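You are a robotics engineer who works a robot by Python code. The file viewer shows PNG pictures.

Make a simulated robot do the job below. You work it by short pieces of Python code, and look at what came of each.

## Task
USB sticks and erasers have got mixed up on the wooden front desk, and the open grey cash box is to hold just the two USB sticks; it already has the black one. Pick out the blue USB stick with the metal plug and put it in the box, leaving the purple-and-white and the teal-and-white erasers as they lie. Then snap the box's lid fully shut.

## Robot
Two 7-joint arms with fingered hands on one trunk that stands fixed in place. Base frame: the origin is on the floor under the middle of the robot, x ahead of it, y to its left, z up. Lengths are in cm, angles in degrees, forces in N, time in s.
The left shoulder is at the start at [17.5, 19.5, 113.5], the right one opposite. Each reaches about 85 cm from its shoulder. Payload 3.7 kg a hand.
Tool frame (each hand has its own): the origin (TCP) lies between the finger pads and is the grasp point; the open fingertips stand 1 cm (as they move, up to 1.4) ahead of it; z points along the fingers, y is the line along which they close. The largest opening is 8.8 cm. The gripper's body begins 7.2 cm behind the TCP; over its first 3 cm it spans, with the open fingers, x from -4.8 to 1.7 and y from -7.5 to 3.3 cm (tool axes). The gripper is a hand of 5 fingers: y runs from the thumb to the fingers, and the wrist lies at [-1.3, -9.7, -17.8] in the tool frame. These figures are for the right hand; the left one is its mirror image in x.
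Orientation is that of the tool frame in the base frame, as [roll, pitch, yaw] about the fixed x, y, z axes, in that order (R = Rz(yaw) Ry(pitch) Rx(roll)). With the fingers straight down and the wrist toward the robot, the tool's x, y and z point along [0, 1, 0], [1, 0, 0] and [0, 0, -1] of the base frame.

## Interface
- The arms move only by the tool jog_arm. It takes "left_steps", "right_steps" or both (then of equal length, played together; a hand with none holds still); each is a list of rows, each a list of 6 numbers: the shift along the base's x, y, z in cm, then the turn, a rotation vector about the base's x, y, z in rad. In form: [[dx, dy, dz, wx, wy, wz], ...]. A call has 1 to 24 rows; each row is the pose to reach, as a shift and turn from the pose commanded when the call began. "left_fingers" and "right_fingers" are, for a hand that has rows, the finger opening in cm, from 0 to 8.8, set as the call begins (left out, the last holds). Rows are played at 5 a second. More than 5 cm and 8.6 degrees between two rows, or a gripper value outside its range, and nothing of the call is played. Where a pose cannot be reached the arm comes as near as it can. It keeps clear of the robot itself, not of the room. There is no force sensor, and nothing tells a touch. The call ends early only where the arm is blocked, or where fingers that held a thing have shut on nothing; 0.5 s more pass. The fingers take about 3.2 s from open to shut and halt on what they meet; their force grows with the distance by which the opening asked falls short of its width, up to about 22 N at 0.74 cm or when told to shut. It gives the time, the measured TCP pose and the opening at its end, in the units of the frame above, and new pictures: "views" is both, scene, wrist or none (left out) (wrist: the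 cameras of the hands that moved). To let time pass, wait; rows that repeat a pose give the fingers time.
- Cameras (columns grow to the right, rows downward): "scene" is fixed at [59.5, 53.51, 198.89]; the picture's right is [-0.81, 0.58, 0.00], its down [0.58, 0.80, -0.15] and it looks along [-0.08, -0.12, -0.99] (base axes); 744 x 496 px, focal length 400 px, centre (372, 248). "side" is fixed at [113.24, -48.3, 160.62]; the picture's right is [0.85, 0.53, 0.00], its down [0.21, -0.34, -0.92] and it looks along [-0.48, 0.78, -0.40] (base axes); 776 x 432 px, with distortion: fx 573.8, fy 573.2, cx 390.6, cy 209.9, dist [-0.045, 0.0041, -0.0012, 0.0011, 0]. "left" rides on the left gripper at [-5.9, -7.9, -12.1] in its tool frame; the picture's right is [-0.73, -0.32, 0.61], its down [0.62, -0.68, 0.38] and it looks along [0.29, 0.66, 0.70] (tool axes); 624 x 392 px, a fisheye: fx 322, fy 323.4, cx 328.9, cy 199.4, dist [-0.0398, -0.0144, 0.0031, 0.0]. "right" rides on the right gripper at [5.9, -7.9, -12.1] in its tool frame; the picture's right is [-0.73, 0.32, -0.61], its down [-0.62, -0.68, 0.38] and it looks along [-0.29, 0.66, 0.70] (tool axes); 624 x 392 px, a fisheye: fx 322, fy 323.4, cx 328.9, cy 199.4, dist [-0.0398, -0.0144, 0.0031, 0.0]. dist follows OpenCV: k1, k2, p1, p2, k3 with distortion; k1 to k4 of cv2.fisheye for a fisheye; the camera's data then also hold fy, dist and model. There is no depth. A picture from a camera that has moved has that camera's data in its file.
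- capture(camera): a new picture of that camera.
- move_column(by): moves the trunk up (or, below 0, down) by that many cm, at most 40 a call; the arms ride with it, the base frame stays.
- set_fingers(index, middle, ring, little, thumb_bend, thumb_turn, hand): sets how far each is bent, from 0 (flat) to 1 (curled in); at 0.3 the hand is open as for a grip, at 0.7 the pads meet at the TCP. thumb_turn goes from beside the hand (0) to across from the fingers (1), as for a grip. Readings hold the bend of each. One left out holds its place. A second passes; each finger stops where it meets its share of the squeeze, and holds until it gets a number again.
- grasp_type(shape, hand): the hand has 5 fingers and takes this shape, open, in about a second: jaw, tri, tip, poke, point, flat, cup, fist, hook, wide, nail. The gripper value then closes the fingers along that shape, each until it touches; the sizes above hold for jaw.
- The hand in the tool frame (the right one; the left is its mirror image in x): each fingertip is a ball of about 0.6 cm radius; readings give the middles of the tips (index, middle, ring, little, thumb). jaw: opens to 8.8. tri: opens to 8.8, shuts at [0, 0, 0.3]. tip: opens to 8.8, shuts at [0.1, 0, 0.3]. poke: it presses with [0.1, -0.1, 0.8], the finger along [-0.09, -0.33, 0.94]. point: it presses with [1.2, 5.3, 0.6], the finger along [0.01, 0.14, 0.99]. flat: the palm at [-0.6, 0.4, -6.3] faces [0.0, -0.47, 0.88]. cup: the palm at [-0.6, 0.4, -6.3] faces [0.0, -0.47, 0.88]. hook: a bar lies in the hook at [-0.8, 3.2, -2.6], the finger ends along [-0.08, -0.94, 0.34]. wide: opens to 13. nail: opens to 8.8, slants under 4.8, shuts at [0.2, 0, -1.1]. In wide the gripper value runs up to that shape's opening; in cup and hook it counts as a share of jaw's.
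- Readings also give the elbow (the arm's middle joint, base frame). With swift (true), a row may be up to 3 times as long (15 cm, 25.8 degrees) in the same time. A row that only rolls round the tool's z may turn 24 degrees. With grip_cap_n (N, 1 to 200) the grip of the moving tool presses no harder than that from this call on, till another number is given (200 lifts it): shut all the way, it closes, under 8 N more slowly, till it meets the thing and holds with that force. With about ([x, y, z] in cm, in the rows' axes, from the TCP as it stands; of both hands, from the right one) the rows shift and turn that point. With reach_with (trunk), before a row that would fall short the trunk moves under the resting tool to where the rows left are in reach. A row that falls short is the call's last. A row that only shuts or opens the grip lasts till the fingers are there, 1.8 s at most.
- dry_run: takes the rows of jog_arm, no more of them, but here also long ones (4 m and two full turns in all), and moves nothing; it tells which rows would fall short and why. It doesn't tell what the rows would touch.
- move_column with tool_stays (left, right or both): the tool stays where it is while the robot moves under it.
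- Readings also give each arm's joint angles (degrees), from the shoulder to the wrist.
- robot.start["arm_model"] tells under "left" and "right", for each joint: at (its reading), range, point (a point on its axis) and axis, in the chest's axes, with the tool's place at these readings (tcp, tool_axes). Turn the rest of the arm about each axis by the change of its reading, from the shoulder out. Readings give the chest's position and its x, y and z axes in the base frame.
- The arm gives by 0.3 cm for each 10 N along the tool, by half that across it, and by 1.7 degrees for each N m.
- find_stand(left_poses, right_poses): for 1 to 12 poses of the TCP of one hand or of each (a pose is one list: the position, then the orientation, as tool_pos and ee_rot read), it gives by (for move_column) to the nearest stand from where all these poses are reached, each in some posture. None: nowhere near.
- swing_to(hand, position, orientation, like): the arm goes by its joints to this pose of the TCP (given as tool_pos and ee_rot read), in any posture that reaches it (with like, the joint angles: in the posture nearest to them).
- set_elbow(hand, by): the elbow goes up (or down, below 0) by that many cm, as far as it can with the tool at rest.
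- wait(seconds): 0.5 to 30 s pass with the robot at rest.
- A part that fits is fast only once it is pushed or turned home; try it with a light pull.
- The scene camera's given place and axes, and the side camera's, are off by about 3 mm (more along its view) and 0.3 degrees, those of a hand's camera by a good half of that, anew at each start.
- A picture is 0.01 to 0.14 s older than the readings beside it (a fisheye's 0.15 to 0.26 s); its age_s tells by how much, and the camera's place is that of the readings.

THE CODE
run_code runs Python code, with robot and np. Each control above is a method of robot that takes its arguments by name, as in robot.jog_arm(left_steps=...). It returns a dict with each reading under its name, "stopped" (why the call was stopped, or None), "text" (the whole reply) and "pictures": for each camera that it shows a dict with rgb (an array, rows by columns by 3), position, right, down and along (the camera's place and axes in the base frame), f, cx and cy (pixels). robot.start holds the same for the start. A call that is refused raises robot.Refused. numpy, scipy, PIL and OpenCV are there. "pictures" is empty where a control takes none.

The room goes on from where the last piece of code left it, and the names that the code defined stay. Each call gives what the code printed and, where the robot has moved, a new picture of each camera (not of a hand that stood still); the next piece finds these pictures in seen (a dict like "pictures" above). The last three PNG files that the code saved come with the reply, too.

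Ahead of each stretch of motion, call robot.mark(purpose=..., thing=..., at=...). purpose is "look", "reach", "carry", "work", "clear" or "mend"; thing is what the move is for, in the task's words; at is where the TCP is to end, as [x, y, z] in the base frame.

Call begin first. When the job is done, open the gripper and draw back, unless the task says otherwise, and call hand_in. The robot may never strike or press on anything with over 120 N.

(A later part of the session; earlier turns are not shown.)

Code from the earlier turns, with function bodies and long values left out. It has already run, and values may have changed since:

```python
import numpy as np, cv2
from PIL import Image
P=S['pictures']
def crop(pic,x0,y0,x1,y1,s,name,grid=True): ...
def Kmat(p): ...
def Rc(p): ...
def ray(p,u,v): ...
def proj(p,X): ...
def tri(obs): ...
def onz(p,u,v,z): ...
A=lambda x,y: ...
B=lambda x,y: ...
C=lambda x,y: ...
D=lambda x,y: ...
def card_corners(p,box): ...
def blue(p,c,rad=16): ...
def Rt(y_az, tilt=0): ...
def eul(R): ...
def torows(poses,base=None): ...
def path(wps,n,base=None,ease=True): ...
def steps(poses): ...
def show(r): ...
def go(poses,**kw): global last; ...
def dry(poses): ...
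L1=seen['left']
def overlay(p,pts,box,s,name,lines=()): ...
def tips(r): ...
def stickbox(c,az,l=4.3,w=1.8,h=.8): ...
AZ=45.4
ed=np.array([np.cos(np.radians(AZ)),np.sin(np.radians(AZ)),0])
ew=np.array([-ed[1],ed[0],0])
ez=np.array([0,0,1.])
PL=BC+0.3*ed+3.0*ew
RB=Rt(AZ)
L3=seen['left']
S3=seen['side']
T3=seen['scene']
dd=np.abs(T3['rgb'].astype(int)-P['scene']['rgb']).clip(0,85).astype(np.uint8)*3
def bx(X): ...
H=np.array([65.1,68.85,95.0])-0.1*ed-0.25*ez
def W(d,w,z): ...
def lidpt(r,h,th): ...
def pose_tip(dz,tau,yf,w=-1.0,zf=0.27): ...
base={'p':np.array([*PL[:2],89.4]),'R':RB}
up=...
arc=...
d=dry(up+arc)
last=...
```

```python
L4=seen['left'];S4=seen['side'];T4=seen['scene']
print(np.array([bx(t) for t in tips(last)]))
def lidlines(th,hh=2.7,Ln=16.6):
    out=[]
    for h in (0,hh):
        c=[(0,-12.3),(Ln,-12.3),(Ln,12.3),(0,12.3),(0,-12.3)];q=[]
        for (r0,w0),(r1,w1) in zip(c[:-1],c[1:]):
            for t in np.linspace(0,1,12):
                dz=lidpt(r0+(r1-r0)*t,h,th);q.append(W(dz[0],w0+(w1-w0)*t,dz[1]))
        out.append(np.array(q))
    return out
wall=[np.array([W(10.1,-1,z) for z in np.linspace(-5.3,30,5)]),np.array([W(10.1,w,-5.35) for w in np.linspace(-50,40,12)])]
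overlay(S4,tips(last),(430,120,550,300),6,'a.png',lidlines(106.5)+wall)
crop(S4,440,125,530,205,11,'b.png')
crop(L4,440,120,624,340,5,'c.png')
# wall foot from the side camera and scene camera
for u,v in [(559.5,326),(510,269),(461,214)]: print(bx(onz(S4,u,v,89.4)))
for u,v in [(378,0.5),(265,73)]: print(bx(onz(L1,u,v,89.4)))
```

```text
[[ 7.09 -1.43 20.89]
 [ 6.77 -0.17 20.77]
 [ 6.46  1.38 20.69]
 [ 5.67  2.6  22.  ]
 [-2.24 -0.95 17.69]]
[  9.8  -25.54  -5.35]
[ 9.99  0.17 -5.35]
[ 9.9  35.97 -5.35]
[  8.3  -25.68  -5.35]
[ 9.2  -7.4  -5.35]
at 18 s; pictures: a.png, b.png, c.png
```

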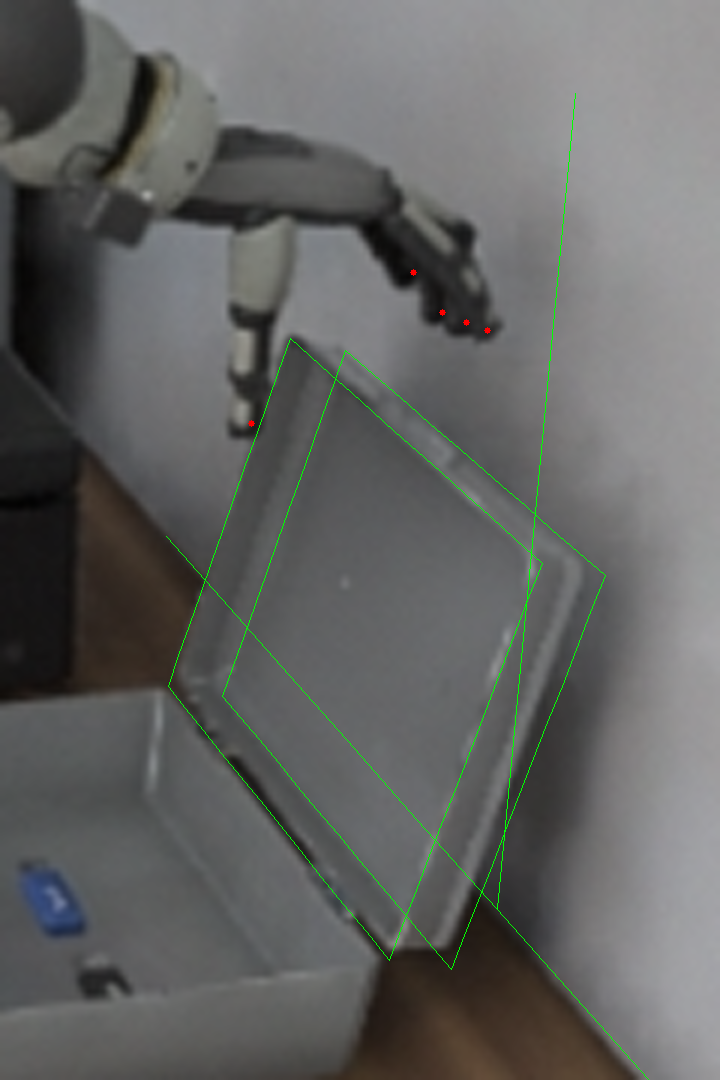

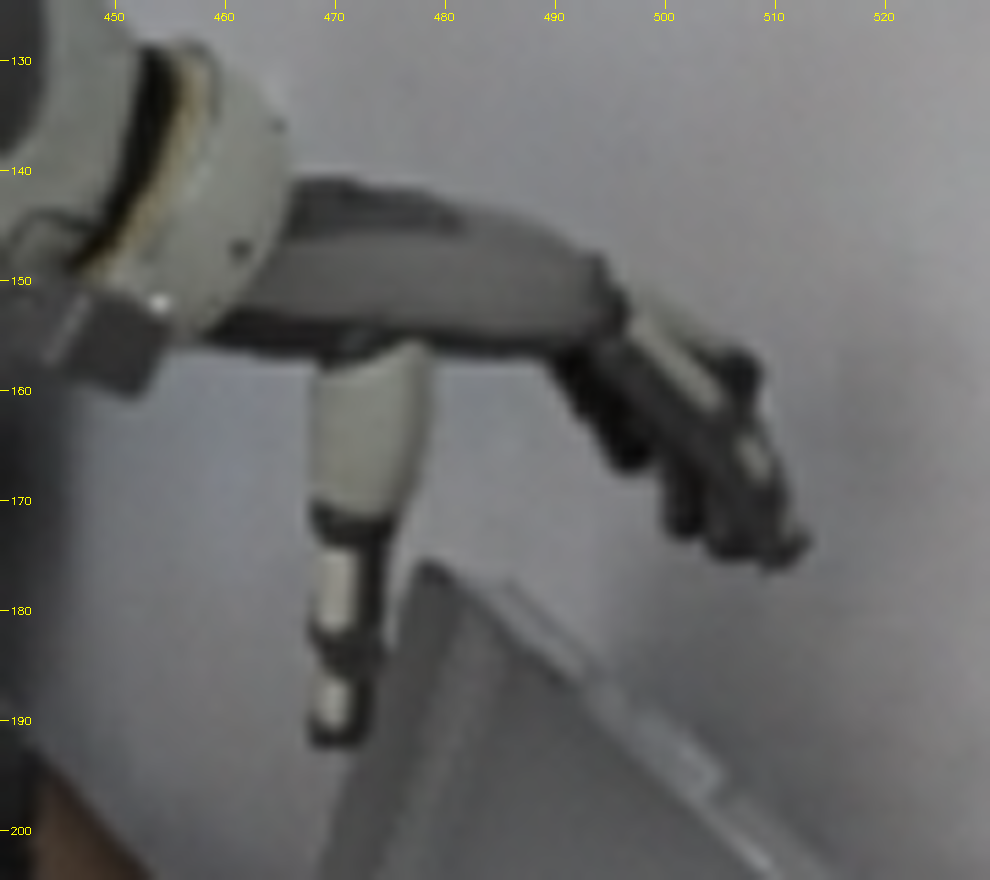

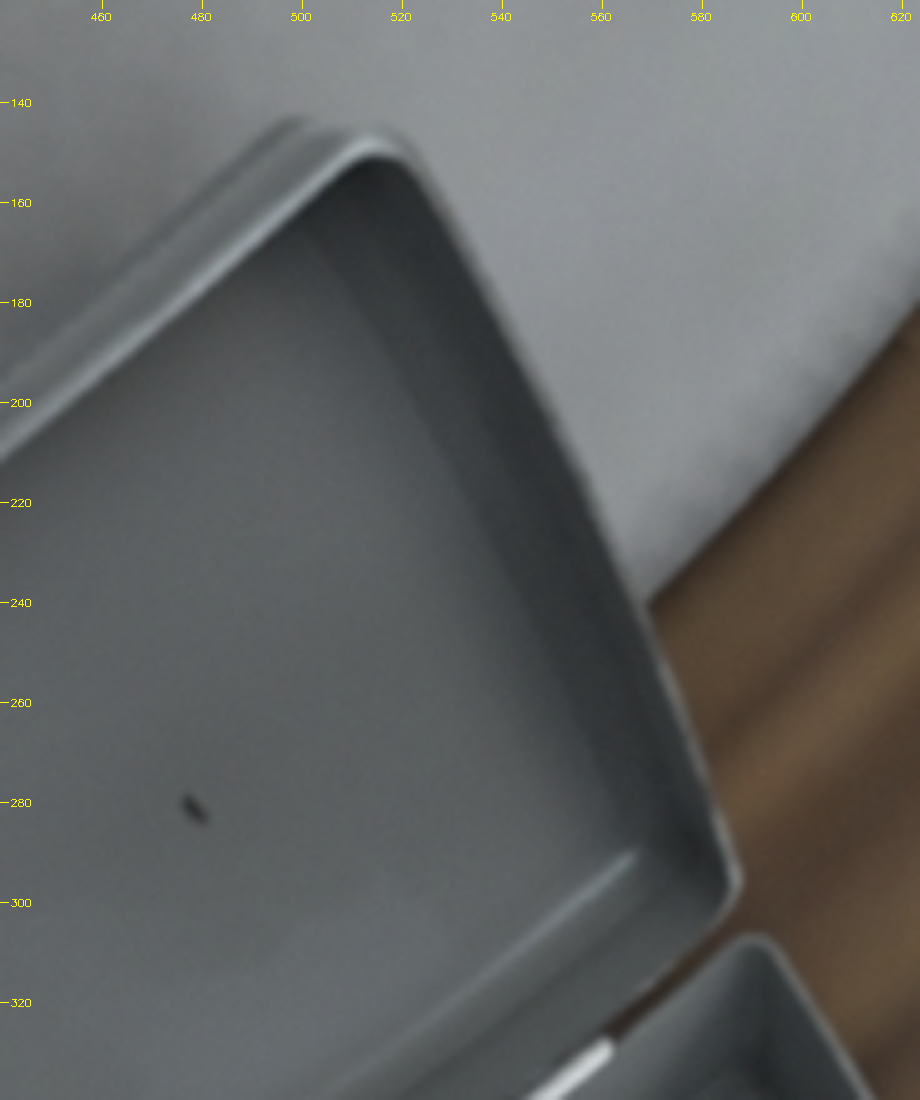

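```python
for u,v in [(570,240),(620,183)]: print(bx(onz(L4,u,v,89.4)))
hook=pose_tip((8.35,13.1),16,4.4)
pp=path([pose_tip((8.3,17.5),17,4.4),hook],7)
print(steps(pp),np.array([bx(p+R.apply([0,4.4,.27])) for p,R in pp]))
robot.mark(purpose='reach',thing="cash box's lid",at=[round(float(x),1) for x in hook[0]])
r=go(pp,left_fingers=7.6)
print(np.array([bx(t) for t in tips(last)]))
s=robot.capture(camera='side')['pictures']['side']
overlay(s,tips(last),(430,140,550,300),6,'a.png')
```

```text
[  9.74 -15.66  -5.35]
[  9.87 -26.01  -5.35]
(np.float64(1.3348870953448368), np.float64(1.1733415311522182)) [[ 7.21 -1.   20.08]
 [ 7.85 -1.   19.03]
 [ 8.28 -1.   17.73]
 [ 8.32 -1.   16.36]
 [ 8.34 -1.   15.03]
 [ 8.35 -1.   13.88]
 [ 8.35 -1.   13.1 ]]
stopped None
time_s 20.4
left_tool_pos [68.63, 71.02, 107.09]
left_ee_rot [164.0, 0.2, 135.2]
left_gripper_width 7.51
left_shape jaw
left_bend [0.34, 0.35, 0.35, 0.36, 0.36, 0.98]
left_fingertips [[-0.52, 4.67, 0.32], [0.93, 4.45, 0.35], [2.25, 4.47, 0.08], [3.65, 4.39, -1.43], [0.1, -4.54, 0.15]]
left_joint angles [-13.8, 117.6, 17.4, 58.1, 87.4, -36.4, 43.9]
left_elbow [30.11, 48.51, 124.57]
chest position [15.66, 0.02, 114.35]
[[ 8.7  -1.52 13.32]
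 [ 8.5  -0.07 13.23]
 [ 8.45  1.25 13.49]
 [ 7.96  2.66 14.91]
 [-0.2  -0.88 10.94]]
at 20 s; pictures: scene, left, side, a.png
```

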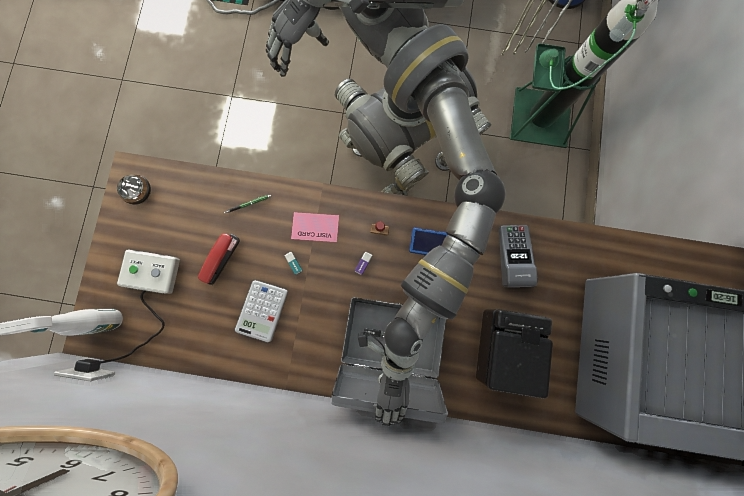

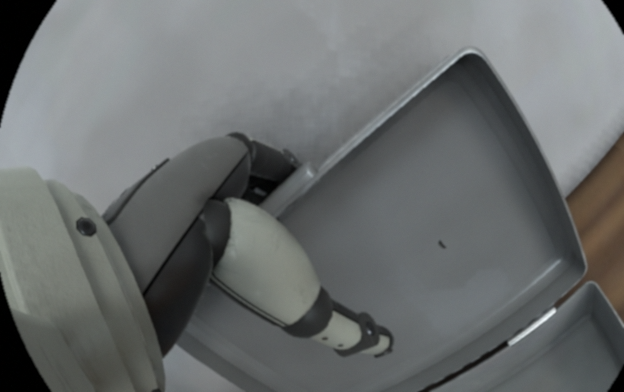

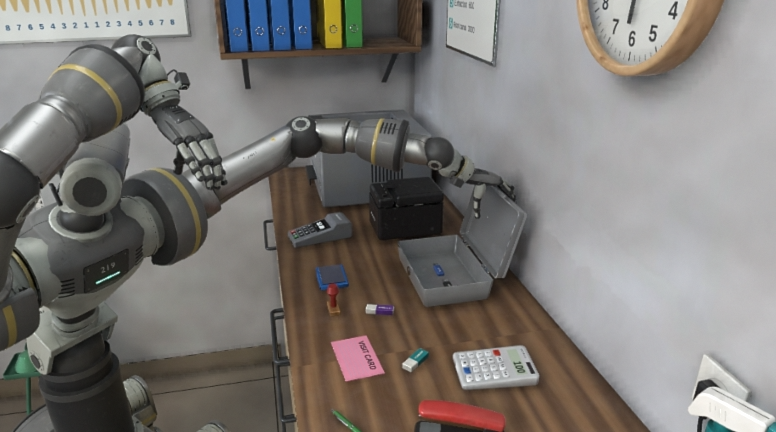

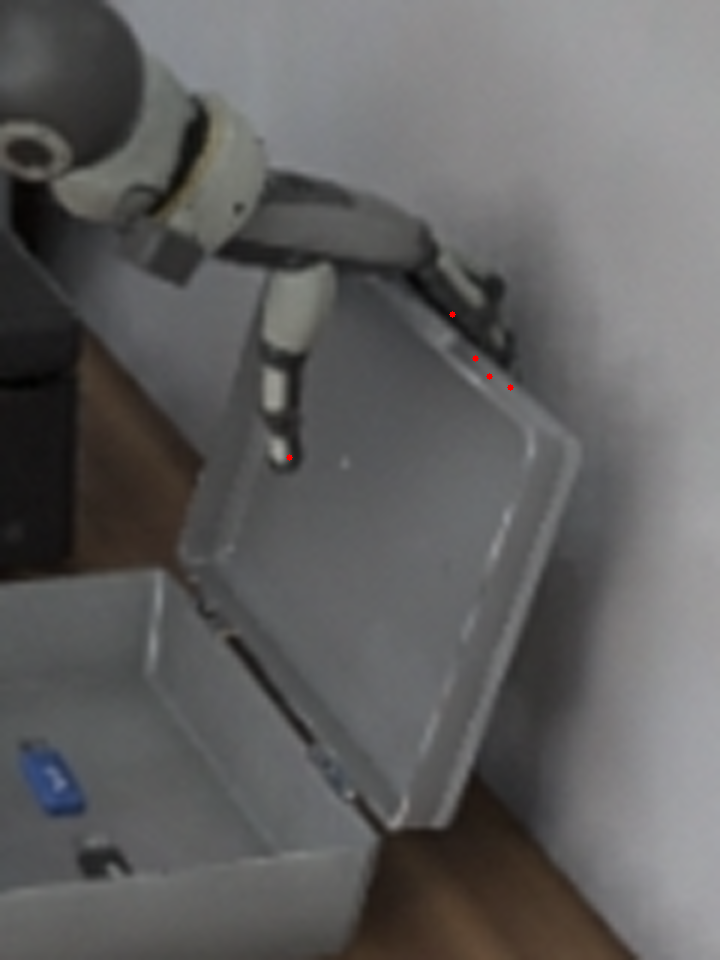

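```python
ths=[108,105.5,102,98,93.5,88.5,83,77.5,72,66.5,61,56,52]
pp=[]
for i,th in enumerate(ths):
    yf=max(2.8,4.4-0.27*(i+1));rr=np.interp(th,[90,110],[14.6,15.2]);tau=np.interp(th,[52,110],[30,16])
    pp.append(pose_tip(lidpt(rr,3.35,th),tau,yf))
print(steps(pp),np.array([bx(p) for p,R in pp]))
endp=pose_tip(lidpt(14.6,3.35,0),20,2.8)[0]
robot.mark(purpose='work',thing="cash box's lid",at=[round(float(x),1) for x in endp])
r=go(pp,left_fingers=4.4)
print(np.array([bx(t) for t in tips(last)]))
s=robot.capture(camera='side')['pictures']['side']
overlay(s,tips(last),(380,140,530,320),6,'a.png',lidlines(52))
```

```text
(np.float64(1.4293817349248923), np.float64(1.327586206896556)) [[ 3.83 -1.   12.45]
 [ 3.49 -1.   12.75]
 [ 2.89 -1.   13.09]
 [ 2.15 -1.   13.41]
 [ 1.28 -1.   13.68]
 [ 0.26 -1.   13.92]
 [-1.14 -1.   14.08]
 [-2.56 -1.   14.09]
 [-3.97 -1.   13.97]
 [-5.38 -1.   13.72]
 [-6.75 -1.   13.33]
 [-7.97 -1.   12.85]
 [-8.91 -1.   12.4 ]]
stopped None
time_s 23.4
left_tool_pos [59.28, 61.73, 107.16]
left_ee_rot [150.0, 0.3, 135.6]
left_gripper_width 4.53
left_shape jaw
left_bend [0.5, 0.5, 0.5, 0.5, 0.49, 1.0]
left_fingertips [[-0.49, 2.86, 0.38], [0.88, 2.83, 0.43], [2.3, 2.81, -0.01], [3.62, 2.98, -1.09], [-0.03, -2.97, 0.35]]
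left_joint angles [47.1, 110.8, -31.5, 108.4, 35.1, -50.4, 88.9]
left_elbow [16.05, 51.29, 123.78]
chest position [15.72, 0.03, 114.29]
[[ -6.39  -1.33  13.51]
 [ -6.39   0.04  13.45]
 [ -6.64   1.46  13.81]
 [ -7.03   2.78  14.82]
 [-11.45  -0.9   10.62]]
at 23 s; pictures: scene, left, side, a.png
```

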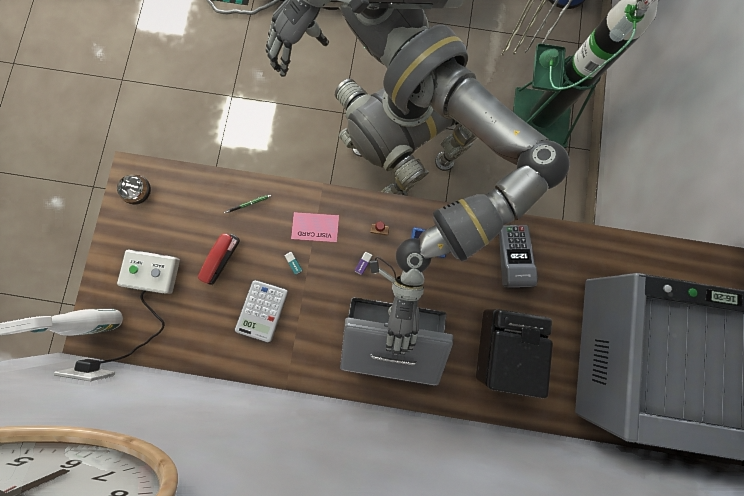

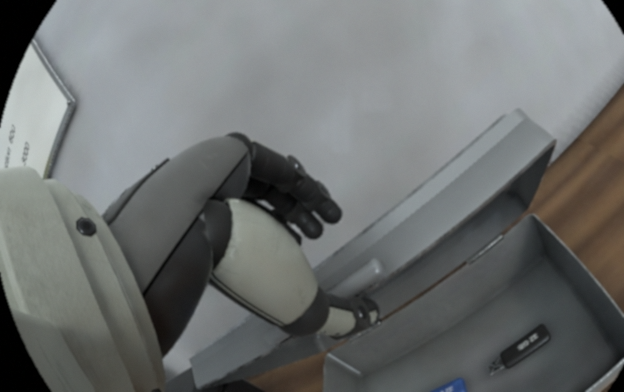

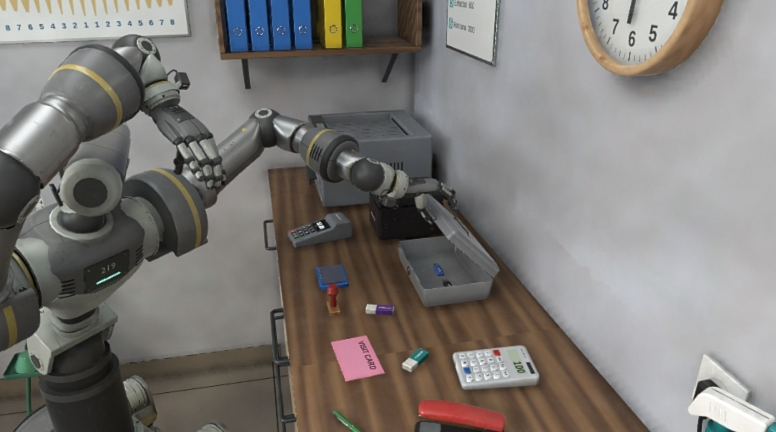

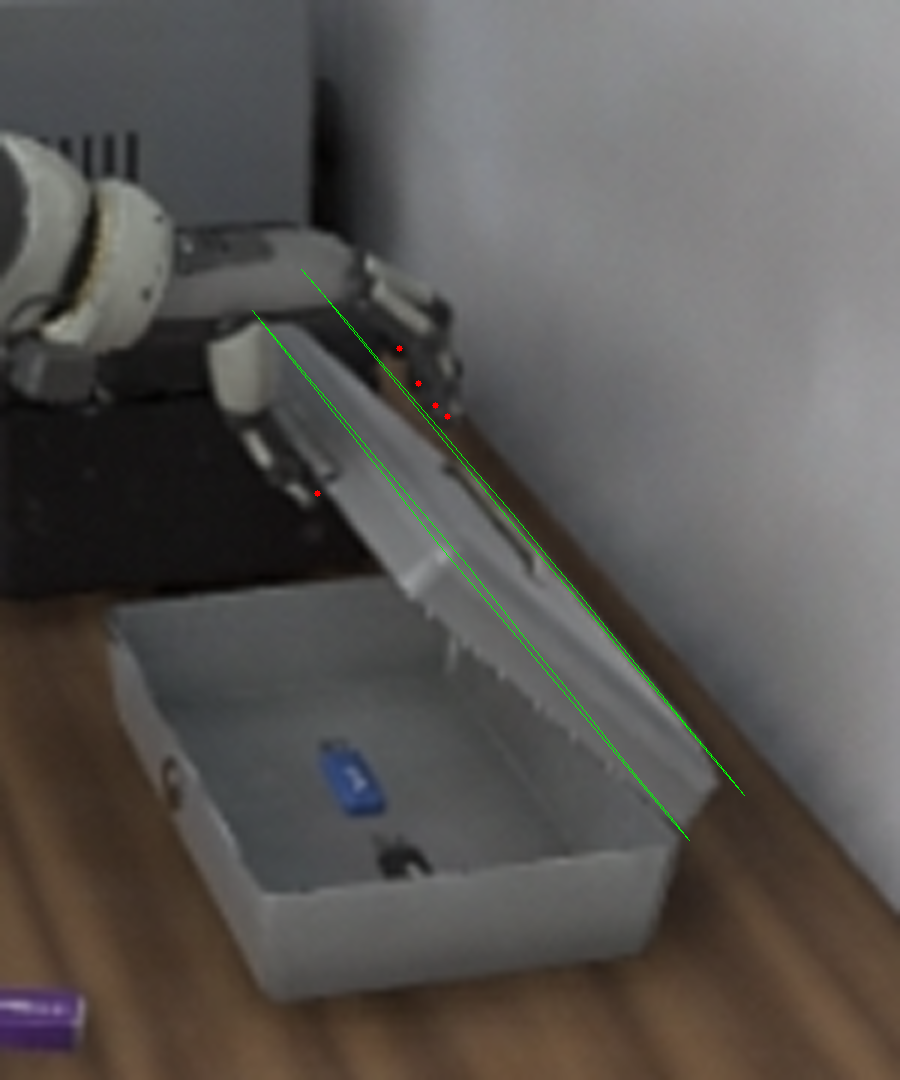

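```python
L5=seen['left'];S5=seen['side'];T5=seen['scene']
X,e=tri([(L5,555,141),(S5,380+410/6-.5,140+594/6-.5)]);b=bx(X);print(b,e,np.degrees(np.arctan2(b[2],-b[0])),np.hypot(b[0],b[2]))
th=np.degrees(np.arctan2(b[2],-b[0]))
def onw(p,u,v,w):
    o,d=ray(p,u,v);return bx(o+d*(w-(o-H)@ew)/(d@ew))
def tolid(b,th):
    t=np.radians(th);return np.round([-b[0]*np.cos(t)+b[2]*np.sin(t), b[0]*np.sin(t)+b[2]*np.cos(t)],2)
for u,v in [(375,259),(384,273),(370,264),(377,275)]: print(tolid(onw(L5,u,v,-3.3),th))
overlay(L5,tips(last),(280,90,580,370),4,'a.png',lidlines(th,2.6))
crop(T5,330,290,470,400,7,'b.png')
crop(L5,310,240,400,345,10,'c.png')
```

```text
[-11.45 -11.8   11.45] [[-0.8, -0.7], [-0.1, 0.1]] 45.0 16.19274528917194
[18.07  0.53]
[18.03 -0.08]
[18.84  0.3 ]
[18.82 -0.15]
at 23 s; pictures: a.png, b.png, c.png
```

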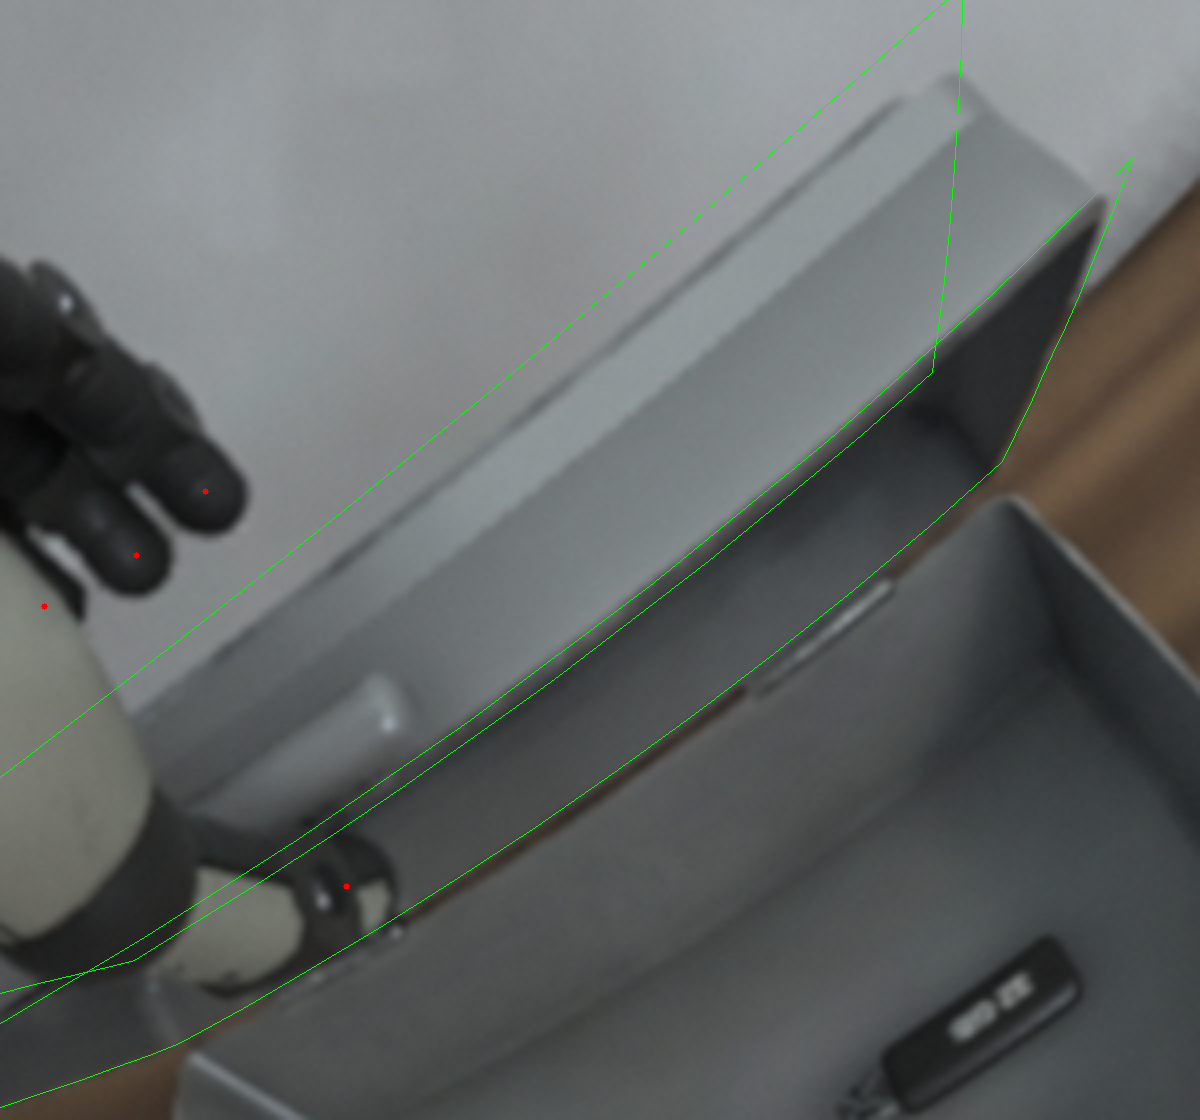

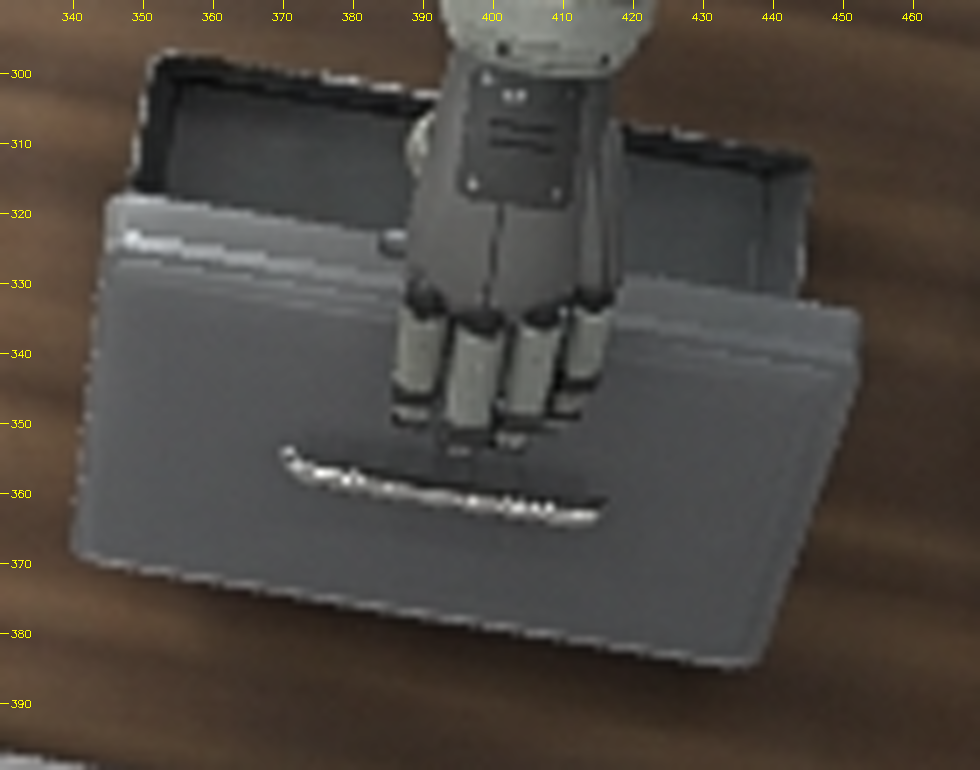

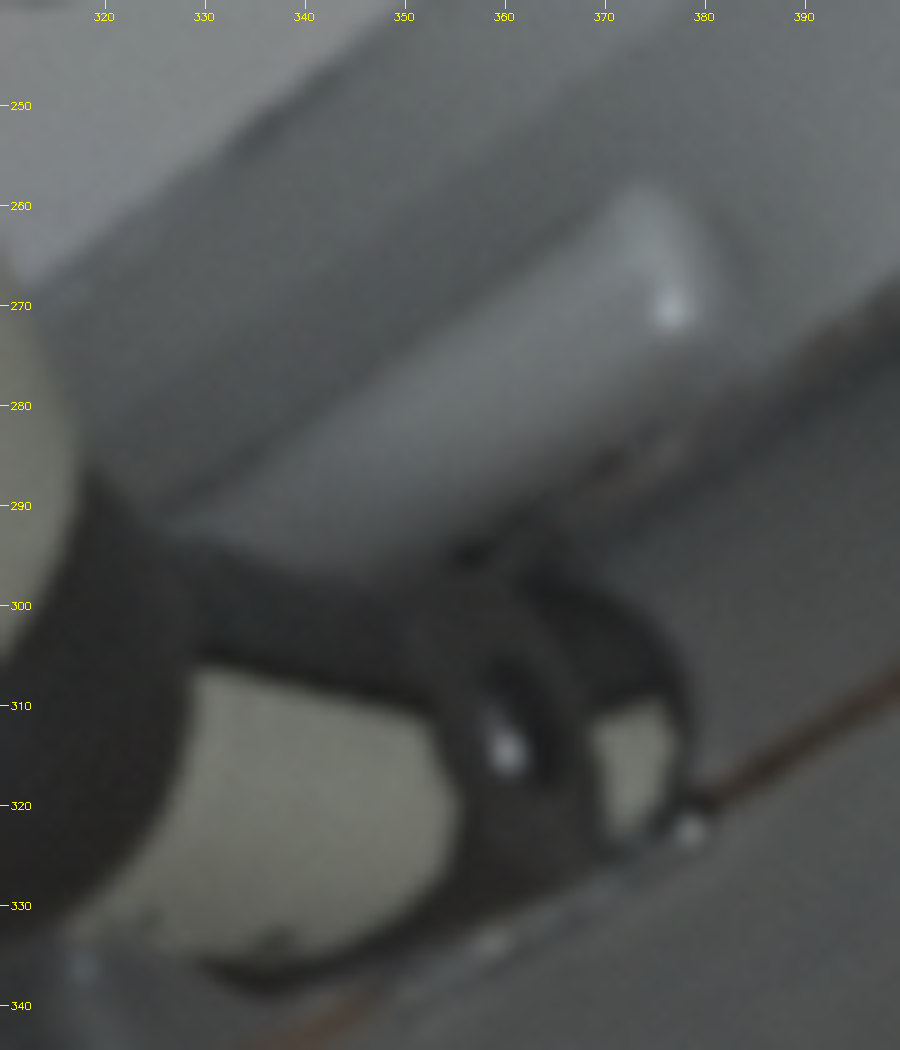

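```python
def pol(r,a): return (-r*np.cos(np.radians(a)),r*np.sin(np.radians(a)))
T=[(pol(15.6,a),t) for a,t in [(40,31),(35.5,32.5),(30.5,34.5),(25.5,36.5),(20.5,38.5),(16,40.3),(12,41.8),(8.7,42.7)]]+[((-15.9,1.6),43),((-16.5,1.25),43),((-17.05,0.95),42.5),((-17.5,0.55),41.5),((-18.0,0.35),39.5),((-18.6,0.6),36)]
pp=[pose_tip(dz,t,-2.97,zf=0.35) for dz,t in T]+[pose_tip((-14.2,4.05),31,2.84,zf=.4),pose_tip((-14.4,4.0),26,2.84,zf=.4),pose_tip((-14.4,3.9),22,2.84,zf=.4)]
print(steps(pp))
for p,R in pp: print(bx(p+R.apply([0,-2.97,.35])),bx(p+R.apply([0,2.84,.4])),(p+R.apply([1.3,-9.7,-17.8])).round(1),(p+R.apply([-5.9,-7.9,-12.1])).round(1))
d=dry(pp)
if 'every row is in reach' in d['text']:
    r=go(pp)
    print(np.array([bx(t) for t in tips(last)]))
    s=robot.capture(camera='side')['pictures']['side']
    overlay(s,tips(last),(350,190,510,320),6,'a.png')
```

```text
(np.float64(1.334538502259788), np.float64(4.999999999999999))
[-11.95  -1.    10.03] [-6.94 -1.   12.98] [ 45.8  49.7 116.9] [ 54.1  47.9 112.9]
[-12.7   -1.     9.06] [-7.77 -1.   12.14] [ 45.1  49.  115.5] [ 53.4  47.2 111.7]
[-13.44  -1.     7.92] [-8.62 -1.   11.17] [ 44.3  48.1 113.8] [ 52.7  46.4 110.1]
[-14.08  -1.     6.72] [-9.38 -1.   10.13] [ 43.6  47.4 112.1] [ 52.1  45.8 108.5]
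[-14.61  -1.     5.46] [-10.03  -1.     9.04] [ 42.9  46.8 110.2] [ 51.5  45.3 106.9]
[-15.   -1.    4.3] [-10.53  -1.     8.02] [ 42.4  46.3 108.5] [ 51.1  44.8 105.4]
[-15.26  -1.     3.24] [-10.89  -1.     7.08] [ 42.1  45.9 107. ] [ 50.8  44.5 104. ]
[-15.42  -1.     2.36] [-11.12  -1.     6.26] [ 41.9  45.7 105.9] [ 50.6  44.4 102.9]
[-15.9  -1.    1.6] [-11.62  -1.     5.53] [ 41.5  45.3 105. ] [ 50.3  44.  102.1]
[-16.5   -1.     1.25] [-12.22  -1.     5.18] [ 41.1  44.9 104.7] [ 49.9  43.6 101.7]
[-17.05  -1.     0.95] [-12.73  -1.     4.84] [ 40.8  44.6 104.5] [ 49.5  43.2 101.5]
[-17.5   -1.     0.55] [-13.12  -1.     4.36] [ 40.5  44.4 104.4] [ 49.3  43.  101.4]
[-18.    -1.     0.35] [-13.49  -1.     4.01] [ 40.4  44.3 104.8] [ 49.1  42.8 101.6]
[-18.6  -1.    0.6] [-13.87  -1.     3.97] [ 40.4  44.3 106.1] [ 48.9  42.6 102.5]
[-19.21  -1.     1.1 ] [-14.2   -1.     4.05] [ 40.7  44.6 107.9] [ 49.   42.7 104. ]
[-19.64  -1.     1.5 ] [-14.4  -1.    4. ] [ 41.2  45.  109.6] [ 49.2  42.9 105.3]
[-19.81  -1.     1.77] [-14.4  -1.    3.9] [ 41.8  45.6 110.8] [ 49.6  43.3 106.2]
every row is in reach
left fingertips at the last pose, as now bent (base frame): [[55.9, 57.5, 98.6], [54.9, 58.5, 98.6], [53.9, 59.5, 99.0], [52.8, 60.2, 100.1], [51.8, 54.0, 96.5]]
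stopped None
time_s 27.2
left_tool_pos [53.61, 55.93, 97.87]
left_ee_rot [157.8, 0.0, 135.7]
left_gripper_width 4.38
left_shape jaw
left_bend [0.5, 0.5, 0.5, 0.5, 0.5, 1.0]
left_fingertips [[-0.49, 2.86, 0.38], [0.88, 2.83, 0.43], [2.3, 2.81, -0.01], [3.62, 2.98, -1.09], [-0.01, -2.83, 0.33]]
left_joint angles [50.8, 113.4, -47.1, 123.4, 28.0, -54.3, 103.2]
left_elbow [14.82, 51.04, 124.14]
chest position [15.72, 0.02, 114.29]
[[-14.37  -1.37   3.85]
 [-14.39   0.     3.79]
 [-14.58   1.42   4.19]
 [-14.84   2.74   5.26]
 [-19.66  -0.91   1.75]]
at 27 s; pictures: scene, left, side, a.png
```

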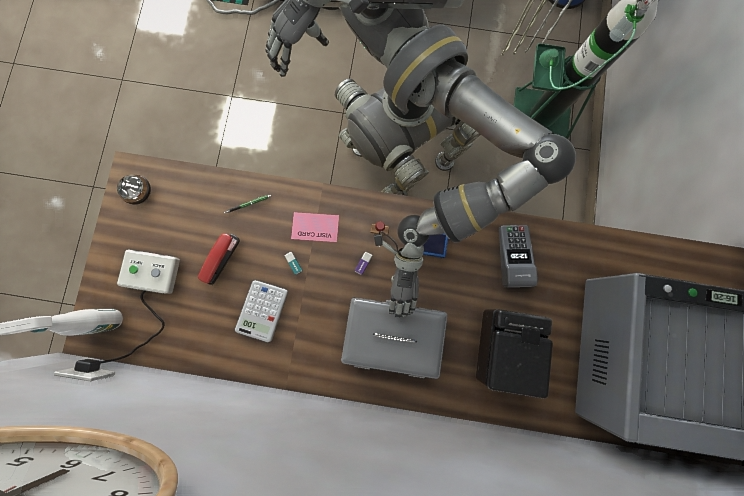

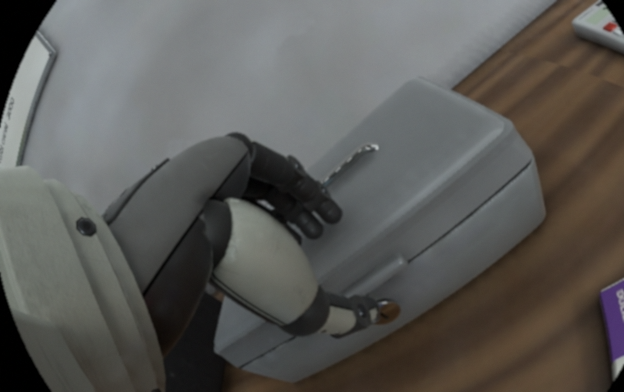

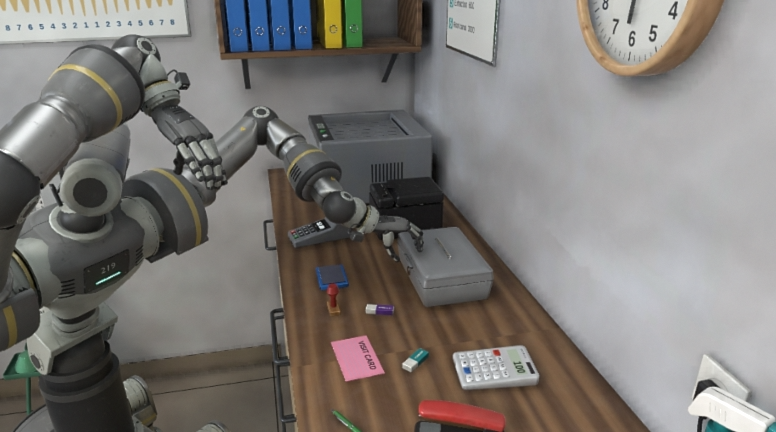

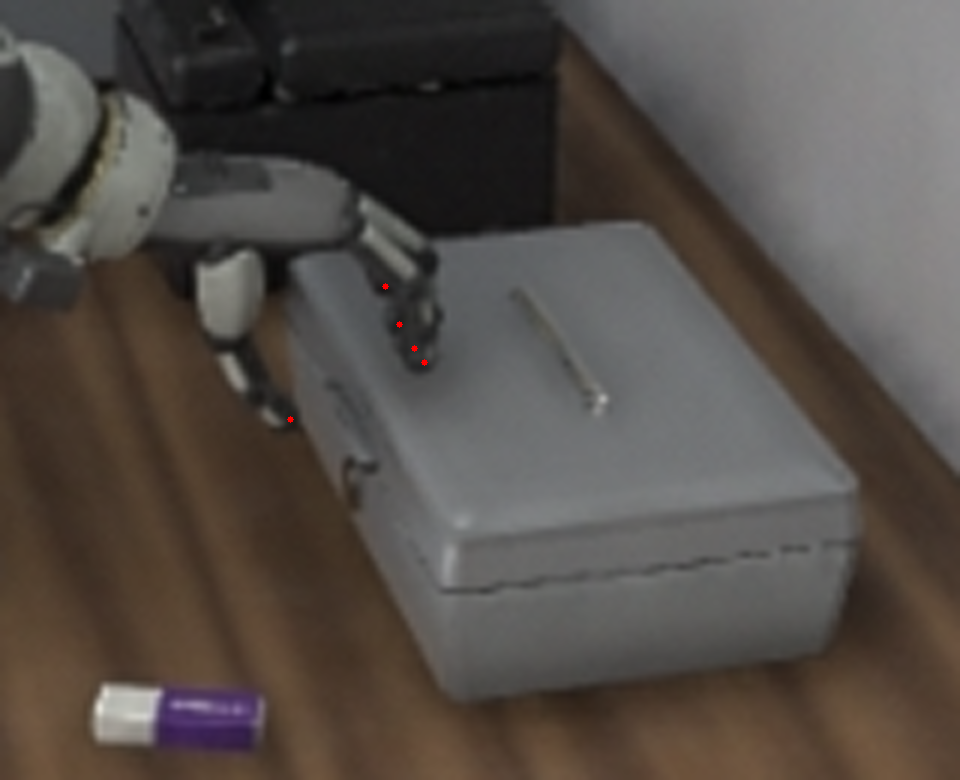

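```python
L6=seen['left'];S6=seen['side'];T6=seen['scene']
crop(L6,380,110,560,290,6,'a.png')
pp=[pose_tip((-14.4,z),t,2.84,zf=.4) for z,t in [(3.5,21),(3.15,20),(2.85,20),(2.6,20),(2.35,20)]]
robot.mark(purpose='work',thing="cash box's lid",at=[round(float(x),1) for x in pp[-1][0]])
r=go(pp)
print('commanded',pp[-1][0].round(2),eul(pp[-1][1]))
print(np.array([bx(t) for t in tips(last)]))
L7=robot.capture(camera='left')['pictures']['left'];S7=robot.capture(camera='side')['pictures']['side']
crop(L7,380,100,560,280,6,'b.png')
overlay(S7,tips(last),(350,190,510,320),6,'c.png')
```

```text
stopped None
time_s 28.5
left_tool_pos [53.64, 55.94, 97.15]
left_ee_rot [159.1, -0.4, 135.3]
left_gripper_width 4.5
left_shape jaw
left_bend [0.5, 0.5, 0.5, 0.5, 0.5, 1.0]
left_fingertips [[-0.46, 2.84, 0.29], [0.91, 2.92, 0.27], [2.3, 2.81, -0.01], [3.62, 2.98, -1.09], [-0.01, -2.83, 0.33]]
left_joint angles [49.9, 112.3, -46.9, 122.3, 28.8, -53.6, 102.0]
left_elbow [14.97, 50.86, 124.31]
chest position [15.65, -0.19, 114.41]
commanded [53.66 55.83 96.5 ] [160.0, 0.0, 135.4]
[[-1.438e+01 -1.370e+00  3.140e+00]
 [-1.431e+01 -1.000e-02  3.200e+00]
 [-1.451e+01  1.380e+00  3.430e+00]
 [-1.474e+01  2.700e+00  4.510e+00]
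 [-1.967e+01 -9.000e-01  1.080e+00]]
at 29 s; pictures: scene, left, side, a.png, b.png, c.png
```

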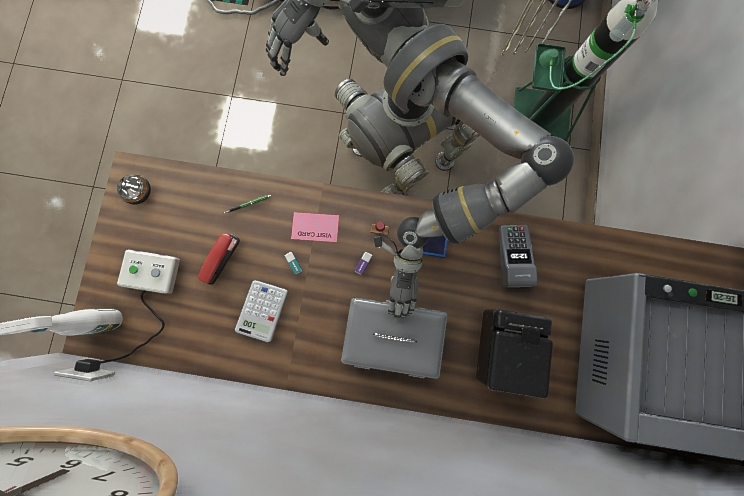

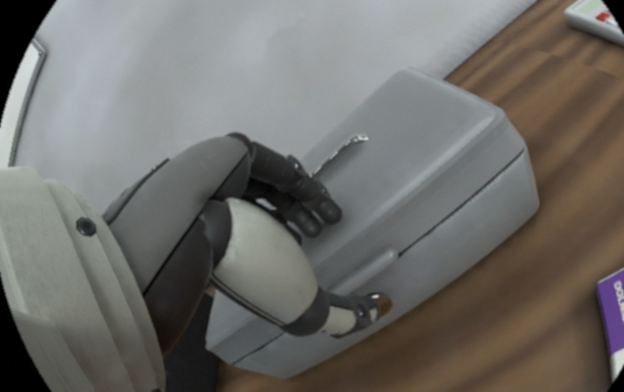

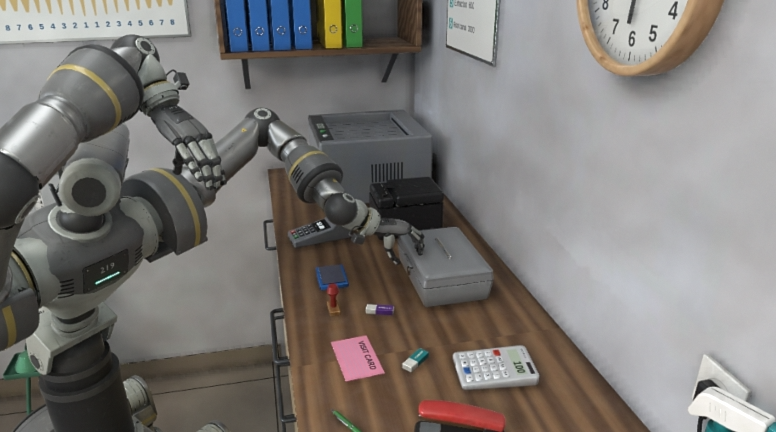

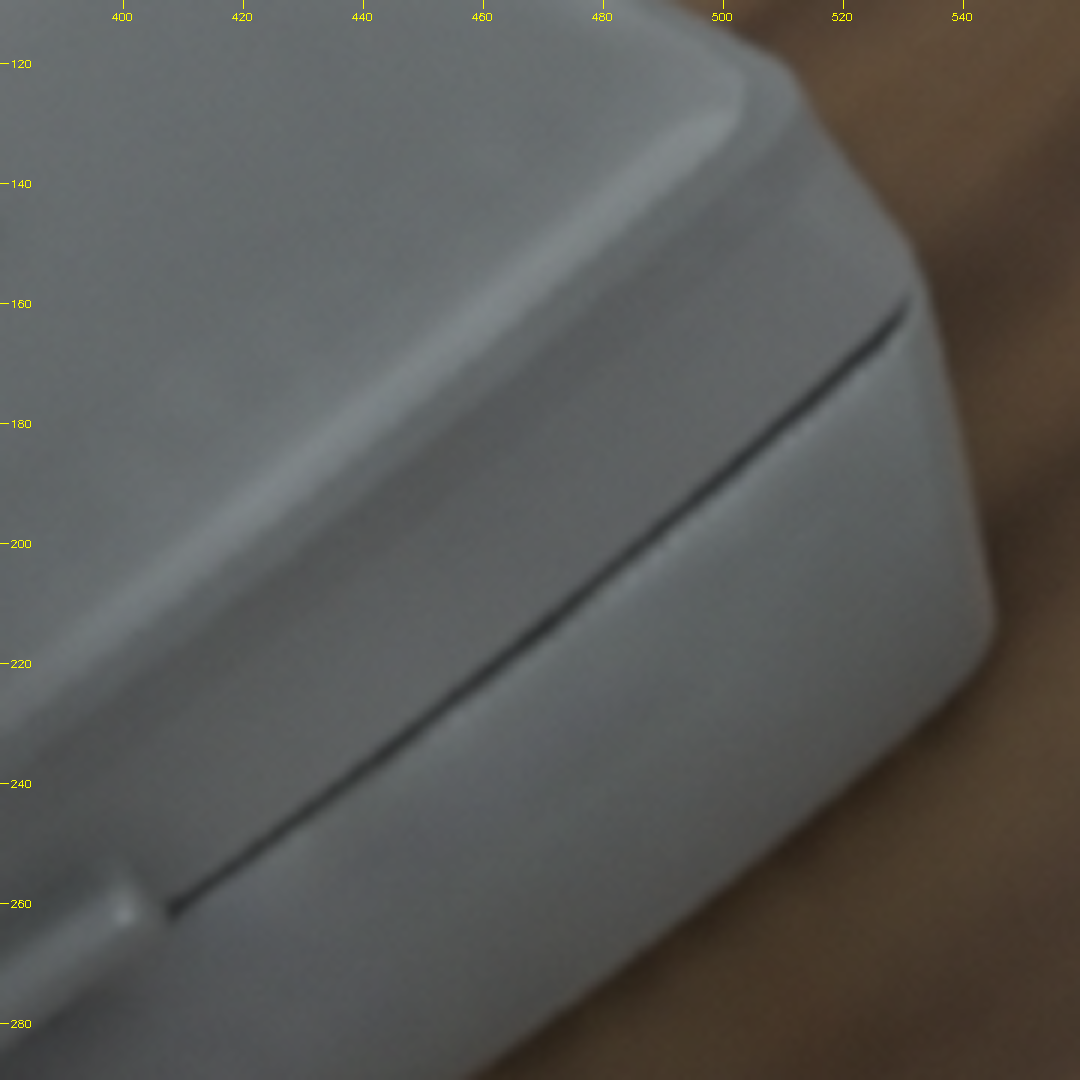

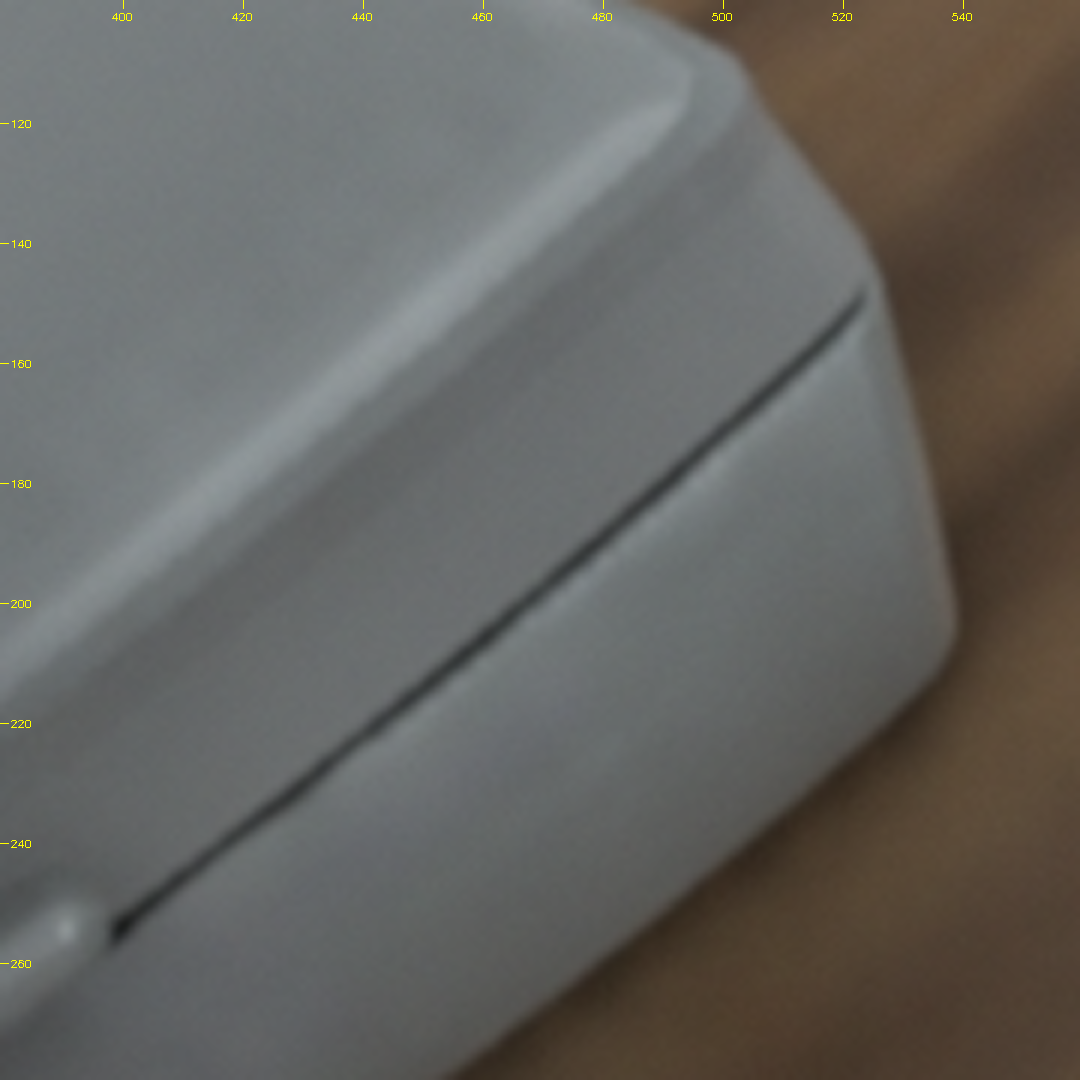

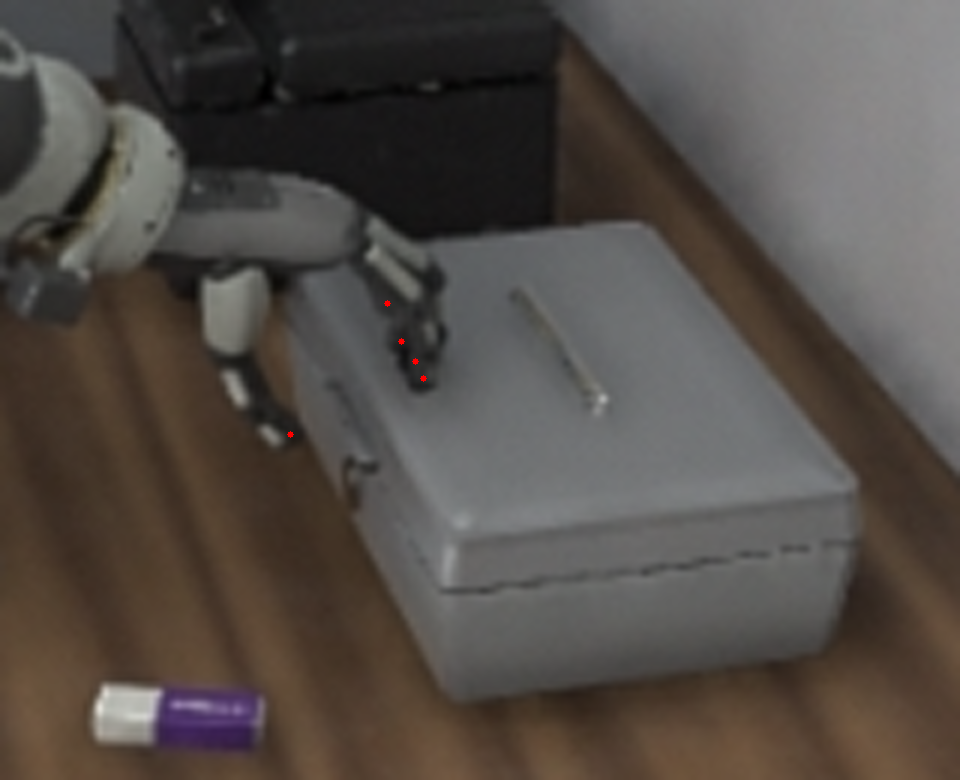

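```python
from scipy.ndimage import map_coordinates
def seam(p,pts,half=0.7):
    g=p['rgb'].astype(float).mean(2);out=[]
    for d_,w_ in pts:
        zs=np.linspace(-half,half,57);pr=[]
        for o in np.linspace(-1,1,15):
            X=[W(d_+(o if w_==-12.2 else 0),w_+(o if w_!=-12.2 else 0),z) for z in zs];q=proj(p,X)
            pr.append(map_coordinates(g,[q[:,1],q[:,0]],order=1))
        pr=np.mean(pr,0);bg=np.interp(zs,[zs[0],zs[-1]],[pr[:4].mean(),pr[-4:].mean()])
        out.append((d_,w_,round(float(zs[np.argmin(pr-bg)]),2),round(float(((bg-pr)/bg).sum()*(zs[1]-zs[0])*10),2),round(float(((bg-pr)/bg).max()),2)))
    return out
for n,p in [('before',S6),('press',S7)]:
    print(n,seam(p,[(d_,-12.2) for d_ in [-14.5,-12.5,-10.5,-8.5,-6.5,-4.5,-2.5]],0.9))
for n,p in [('before',L6),('press',L7)]:
    print(n,seam(p,[(-16.45,w_) for w_ in [-10,-8,-6]],0.8))
a=np.vstack([S6['rgb'][262:300,412:502],S7['rgb'][262:300,412:502],P['side']['rgb'][262:300,412:502]])
Image.fromarray(cv2.resize(np.clip((a.astype(float)-40)*2.2,0,255).astype(np.uint8),None,fx=10,fy=10,interpolation=cv2.INTER_NEAREST)).save('a.png')
dd=(128+4*(S7['rgb'].astype(int)-S6['rgb'])).clip(0,255).astype(np.uint8)
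Image.fromarray(cv2.resize(dd[200:320,370:510],None,fx=6,fy=6)).save('b.png')
```

```text
before [(-14.5, -12.2, -0.03, 0.46, 0.19), (-12.5, -12.2, -0.03, 0.48, 0.15), (-10.5, -12.2, -0.06, 0.44, 0.13), (-8.5, -12.2, -0.1, 0.51, 0.17), (-6.5, -12.2, -0.1, 0.64, 0.19), (-4.5, -12.2, 0.0, 0.17, 0.11), (-2.5, -12.2, 0.03, 0.31, 0.12)]
press [(-14.5, -12.2, -0.03, 0.47, 0.2), (-12.5, -12.2, -0.03, 0.49, 0.15), (-10.5, -12.2, -0.06, 0.46, 0.13), (-8.5, -12.2, -0.1, 0.6, 0.19), (-6.5, -12.2, -0.1, 0.7, 0.19), (-4.5, -12.2, 0.0, 0.19, 0.11), (-2.5, -12.2, 0.03, 0.31, 0.12)]
before [(-16.45, -10, -0.6, 0.61, 0.42), (-16.45, -8, -0.57, 1.08, 0.41), (-16.45, -6, -0.57, 0.75, 0.41)]
press [(-16.45, -10, -0.37, 1.15, 0.45), (-16.45, -8, -0.37, 1.13, 0.45), (-16.45, -6, -0.34, 1.02, 0.43)]
at 29 s; pictures: a.png, b.png
```

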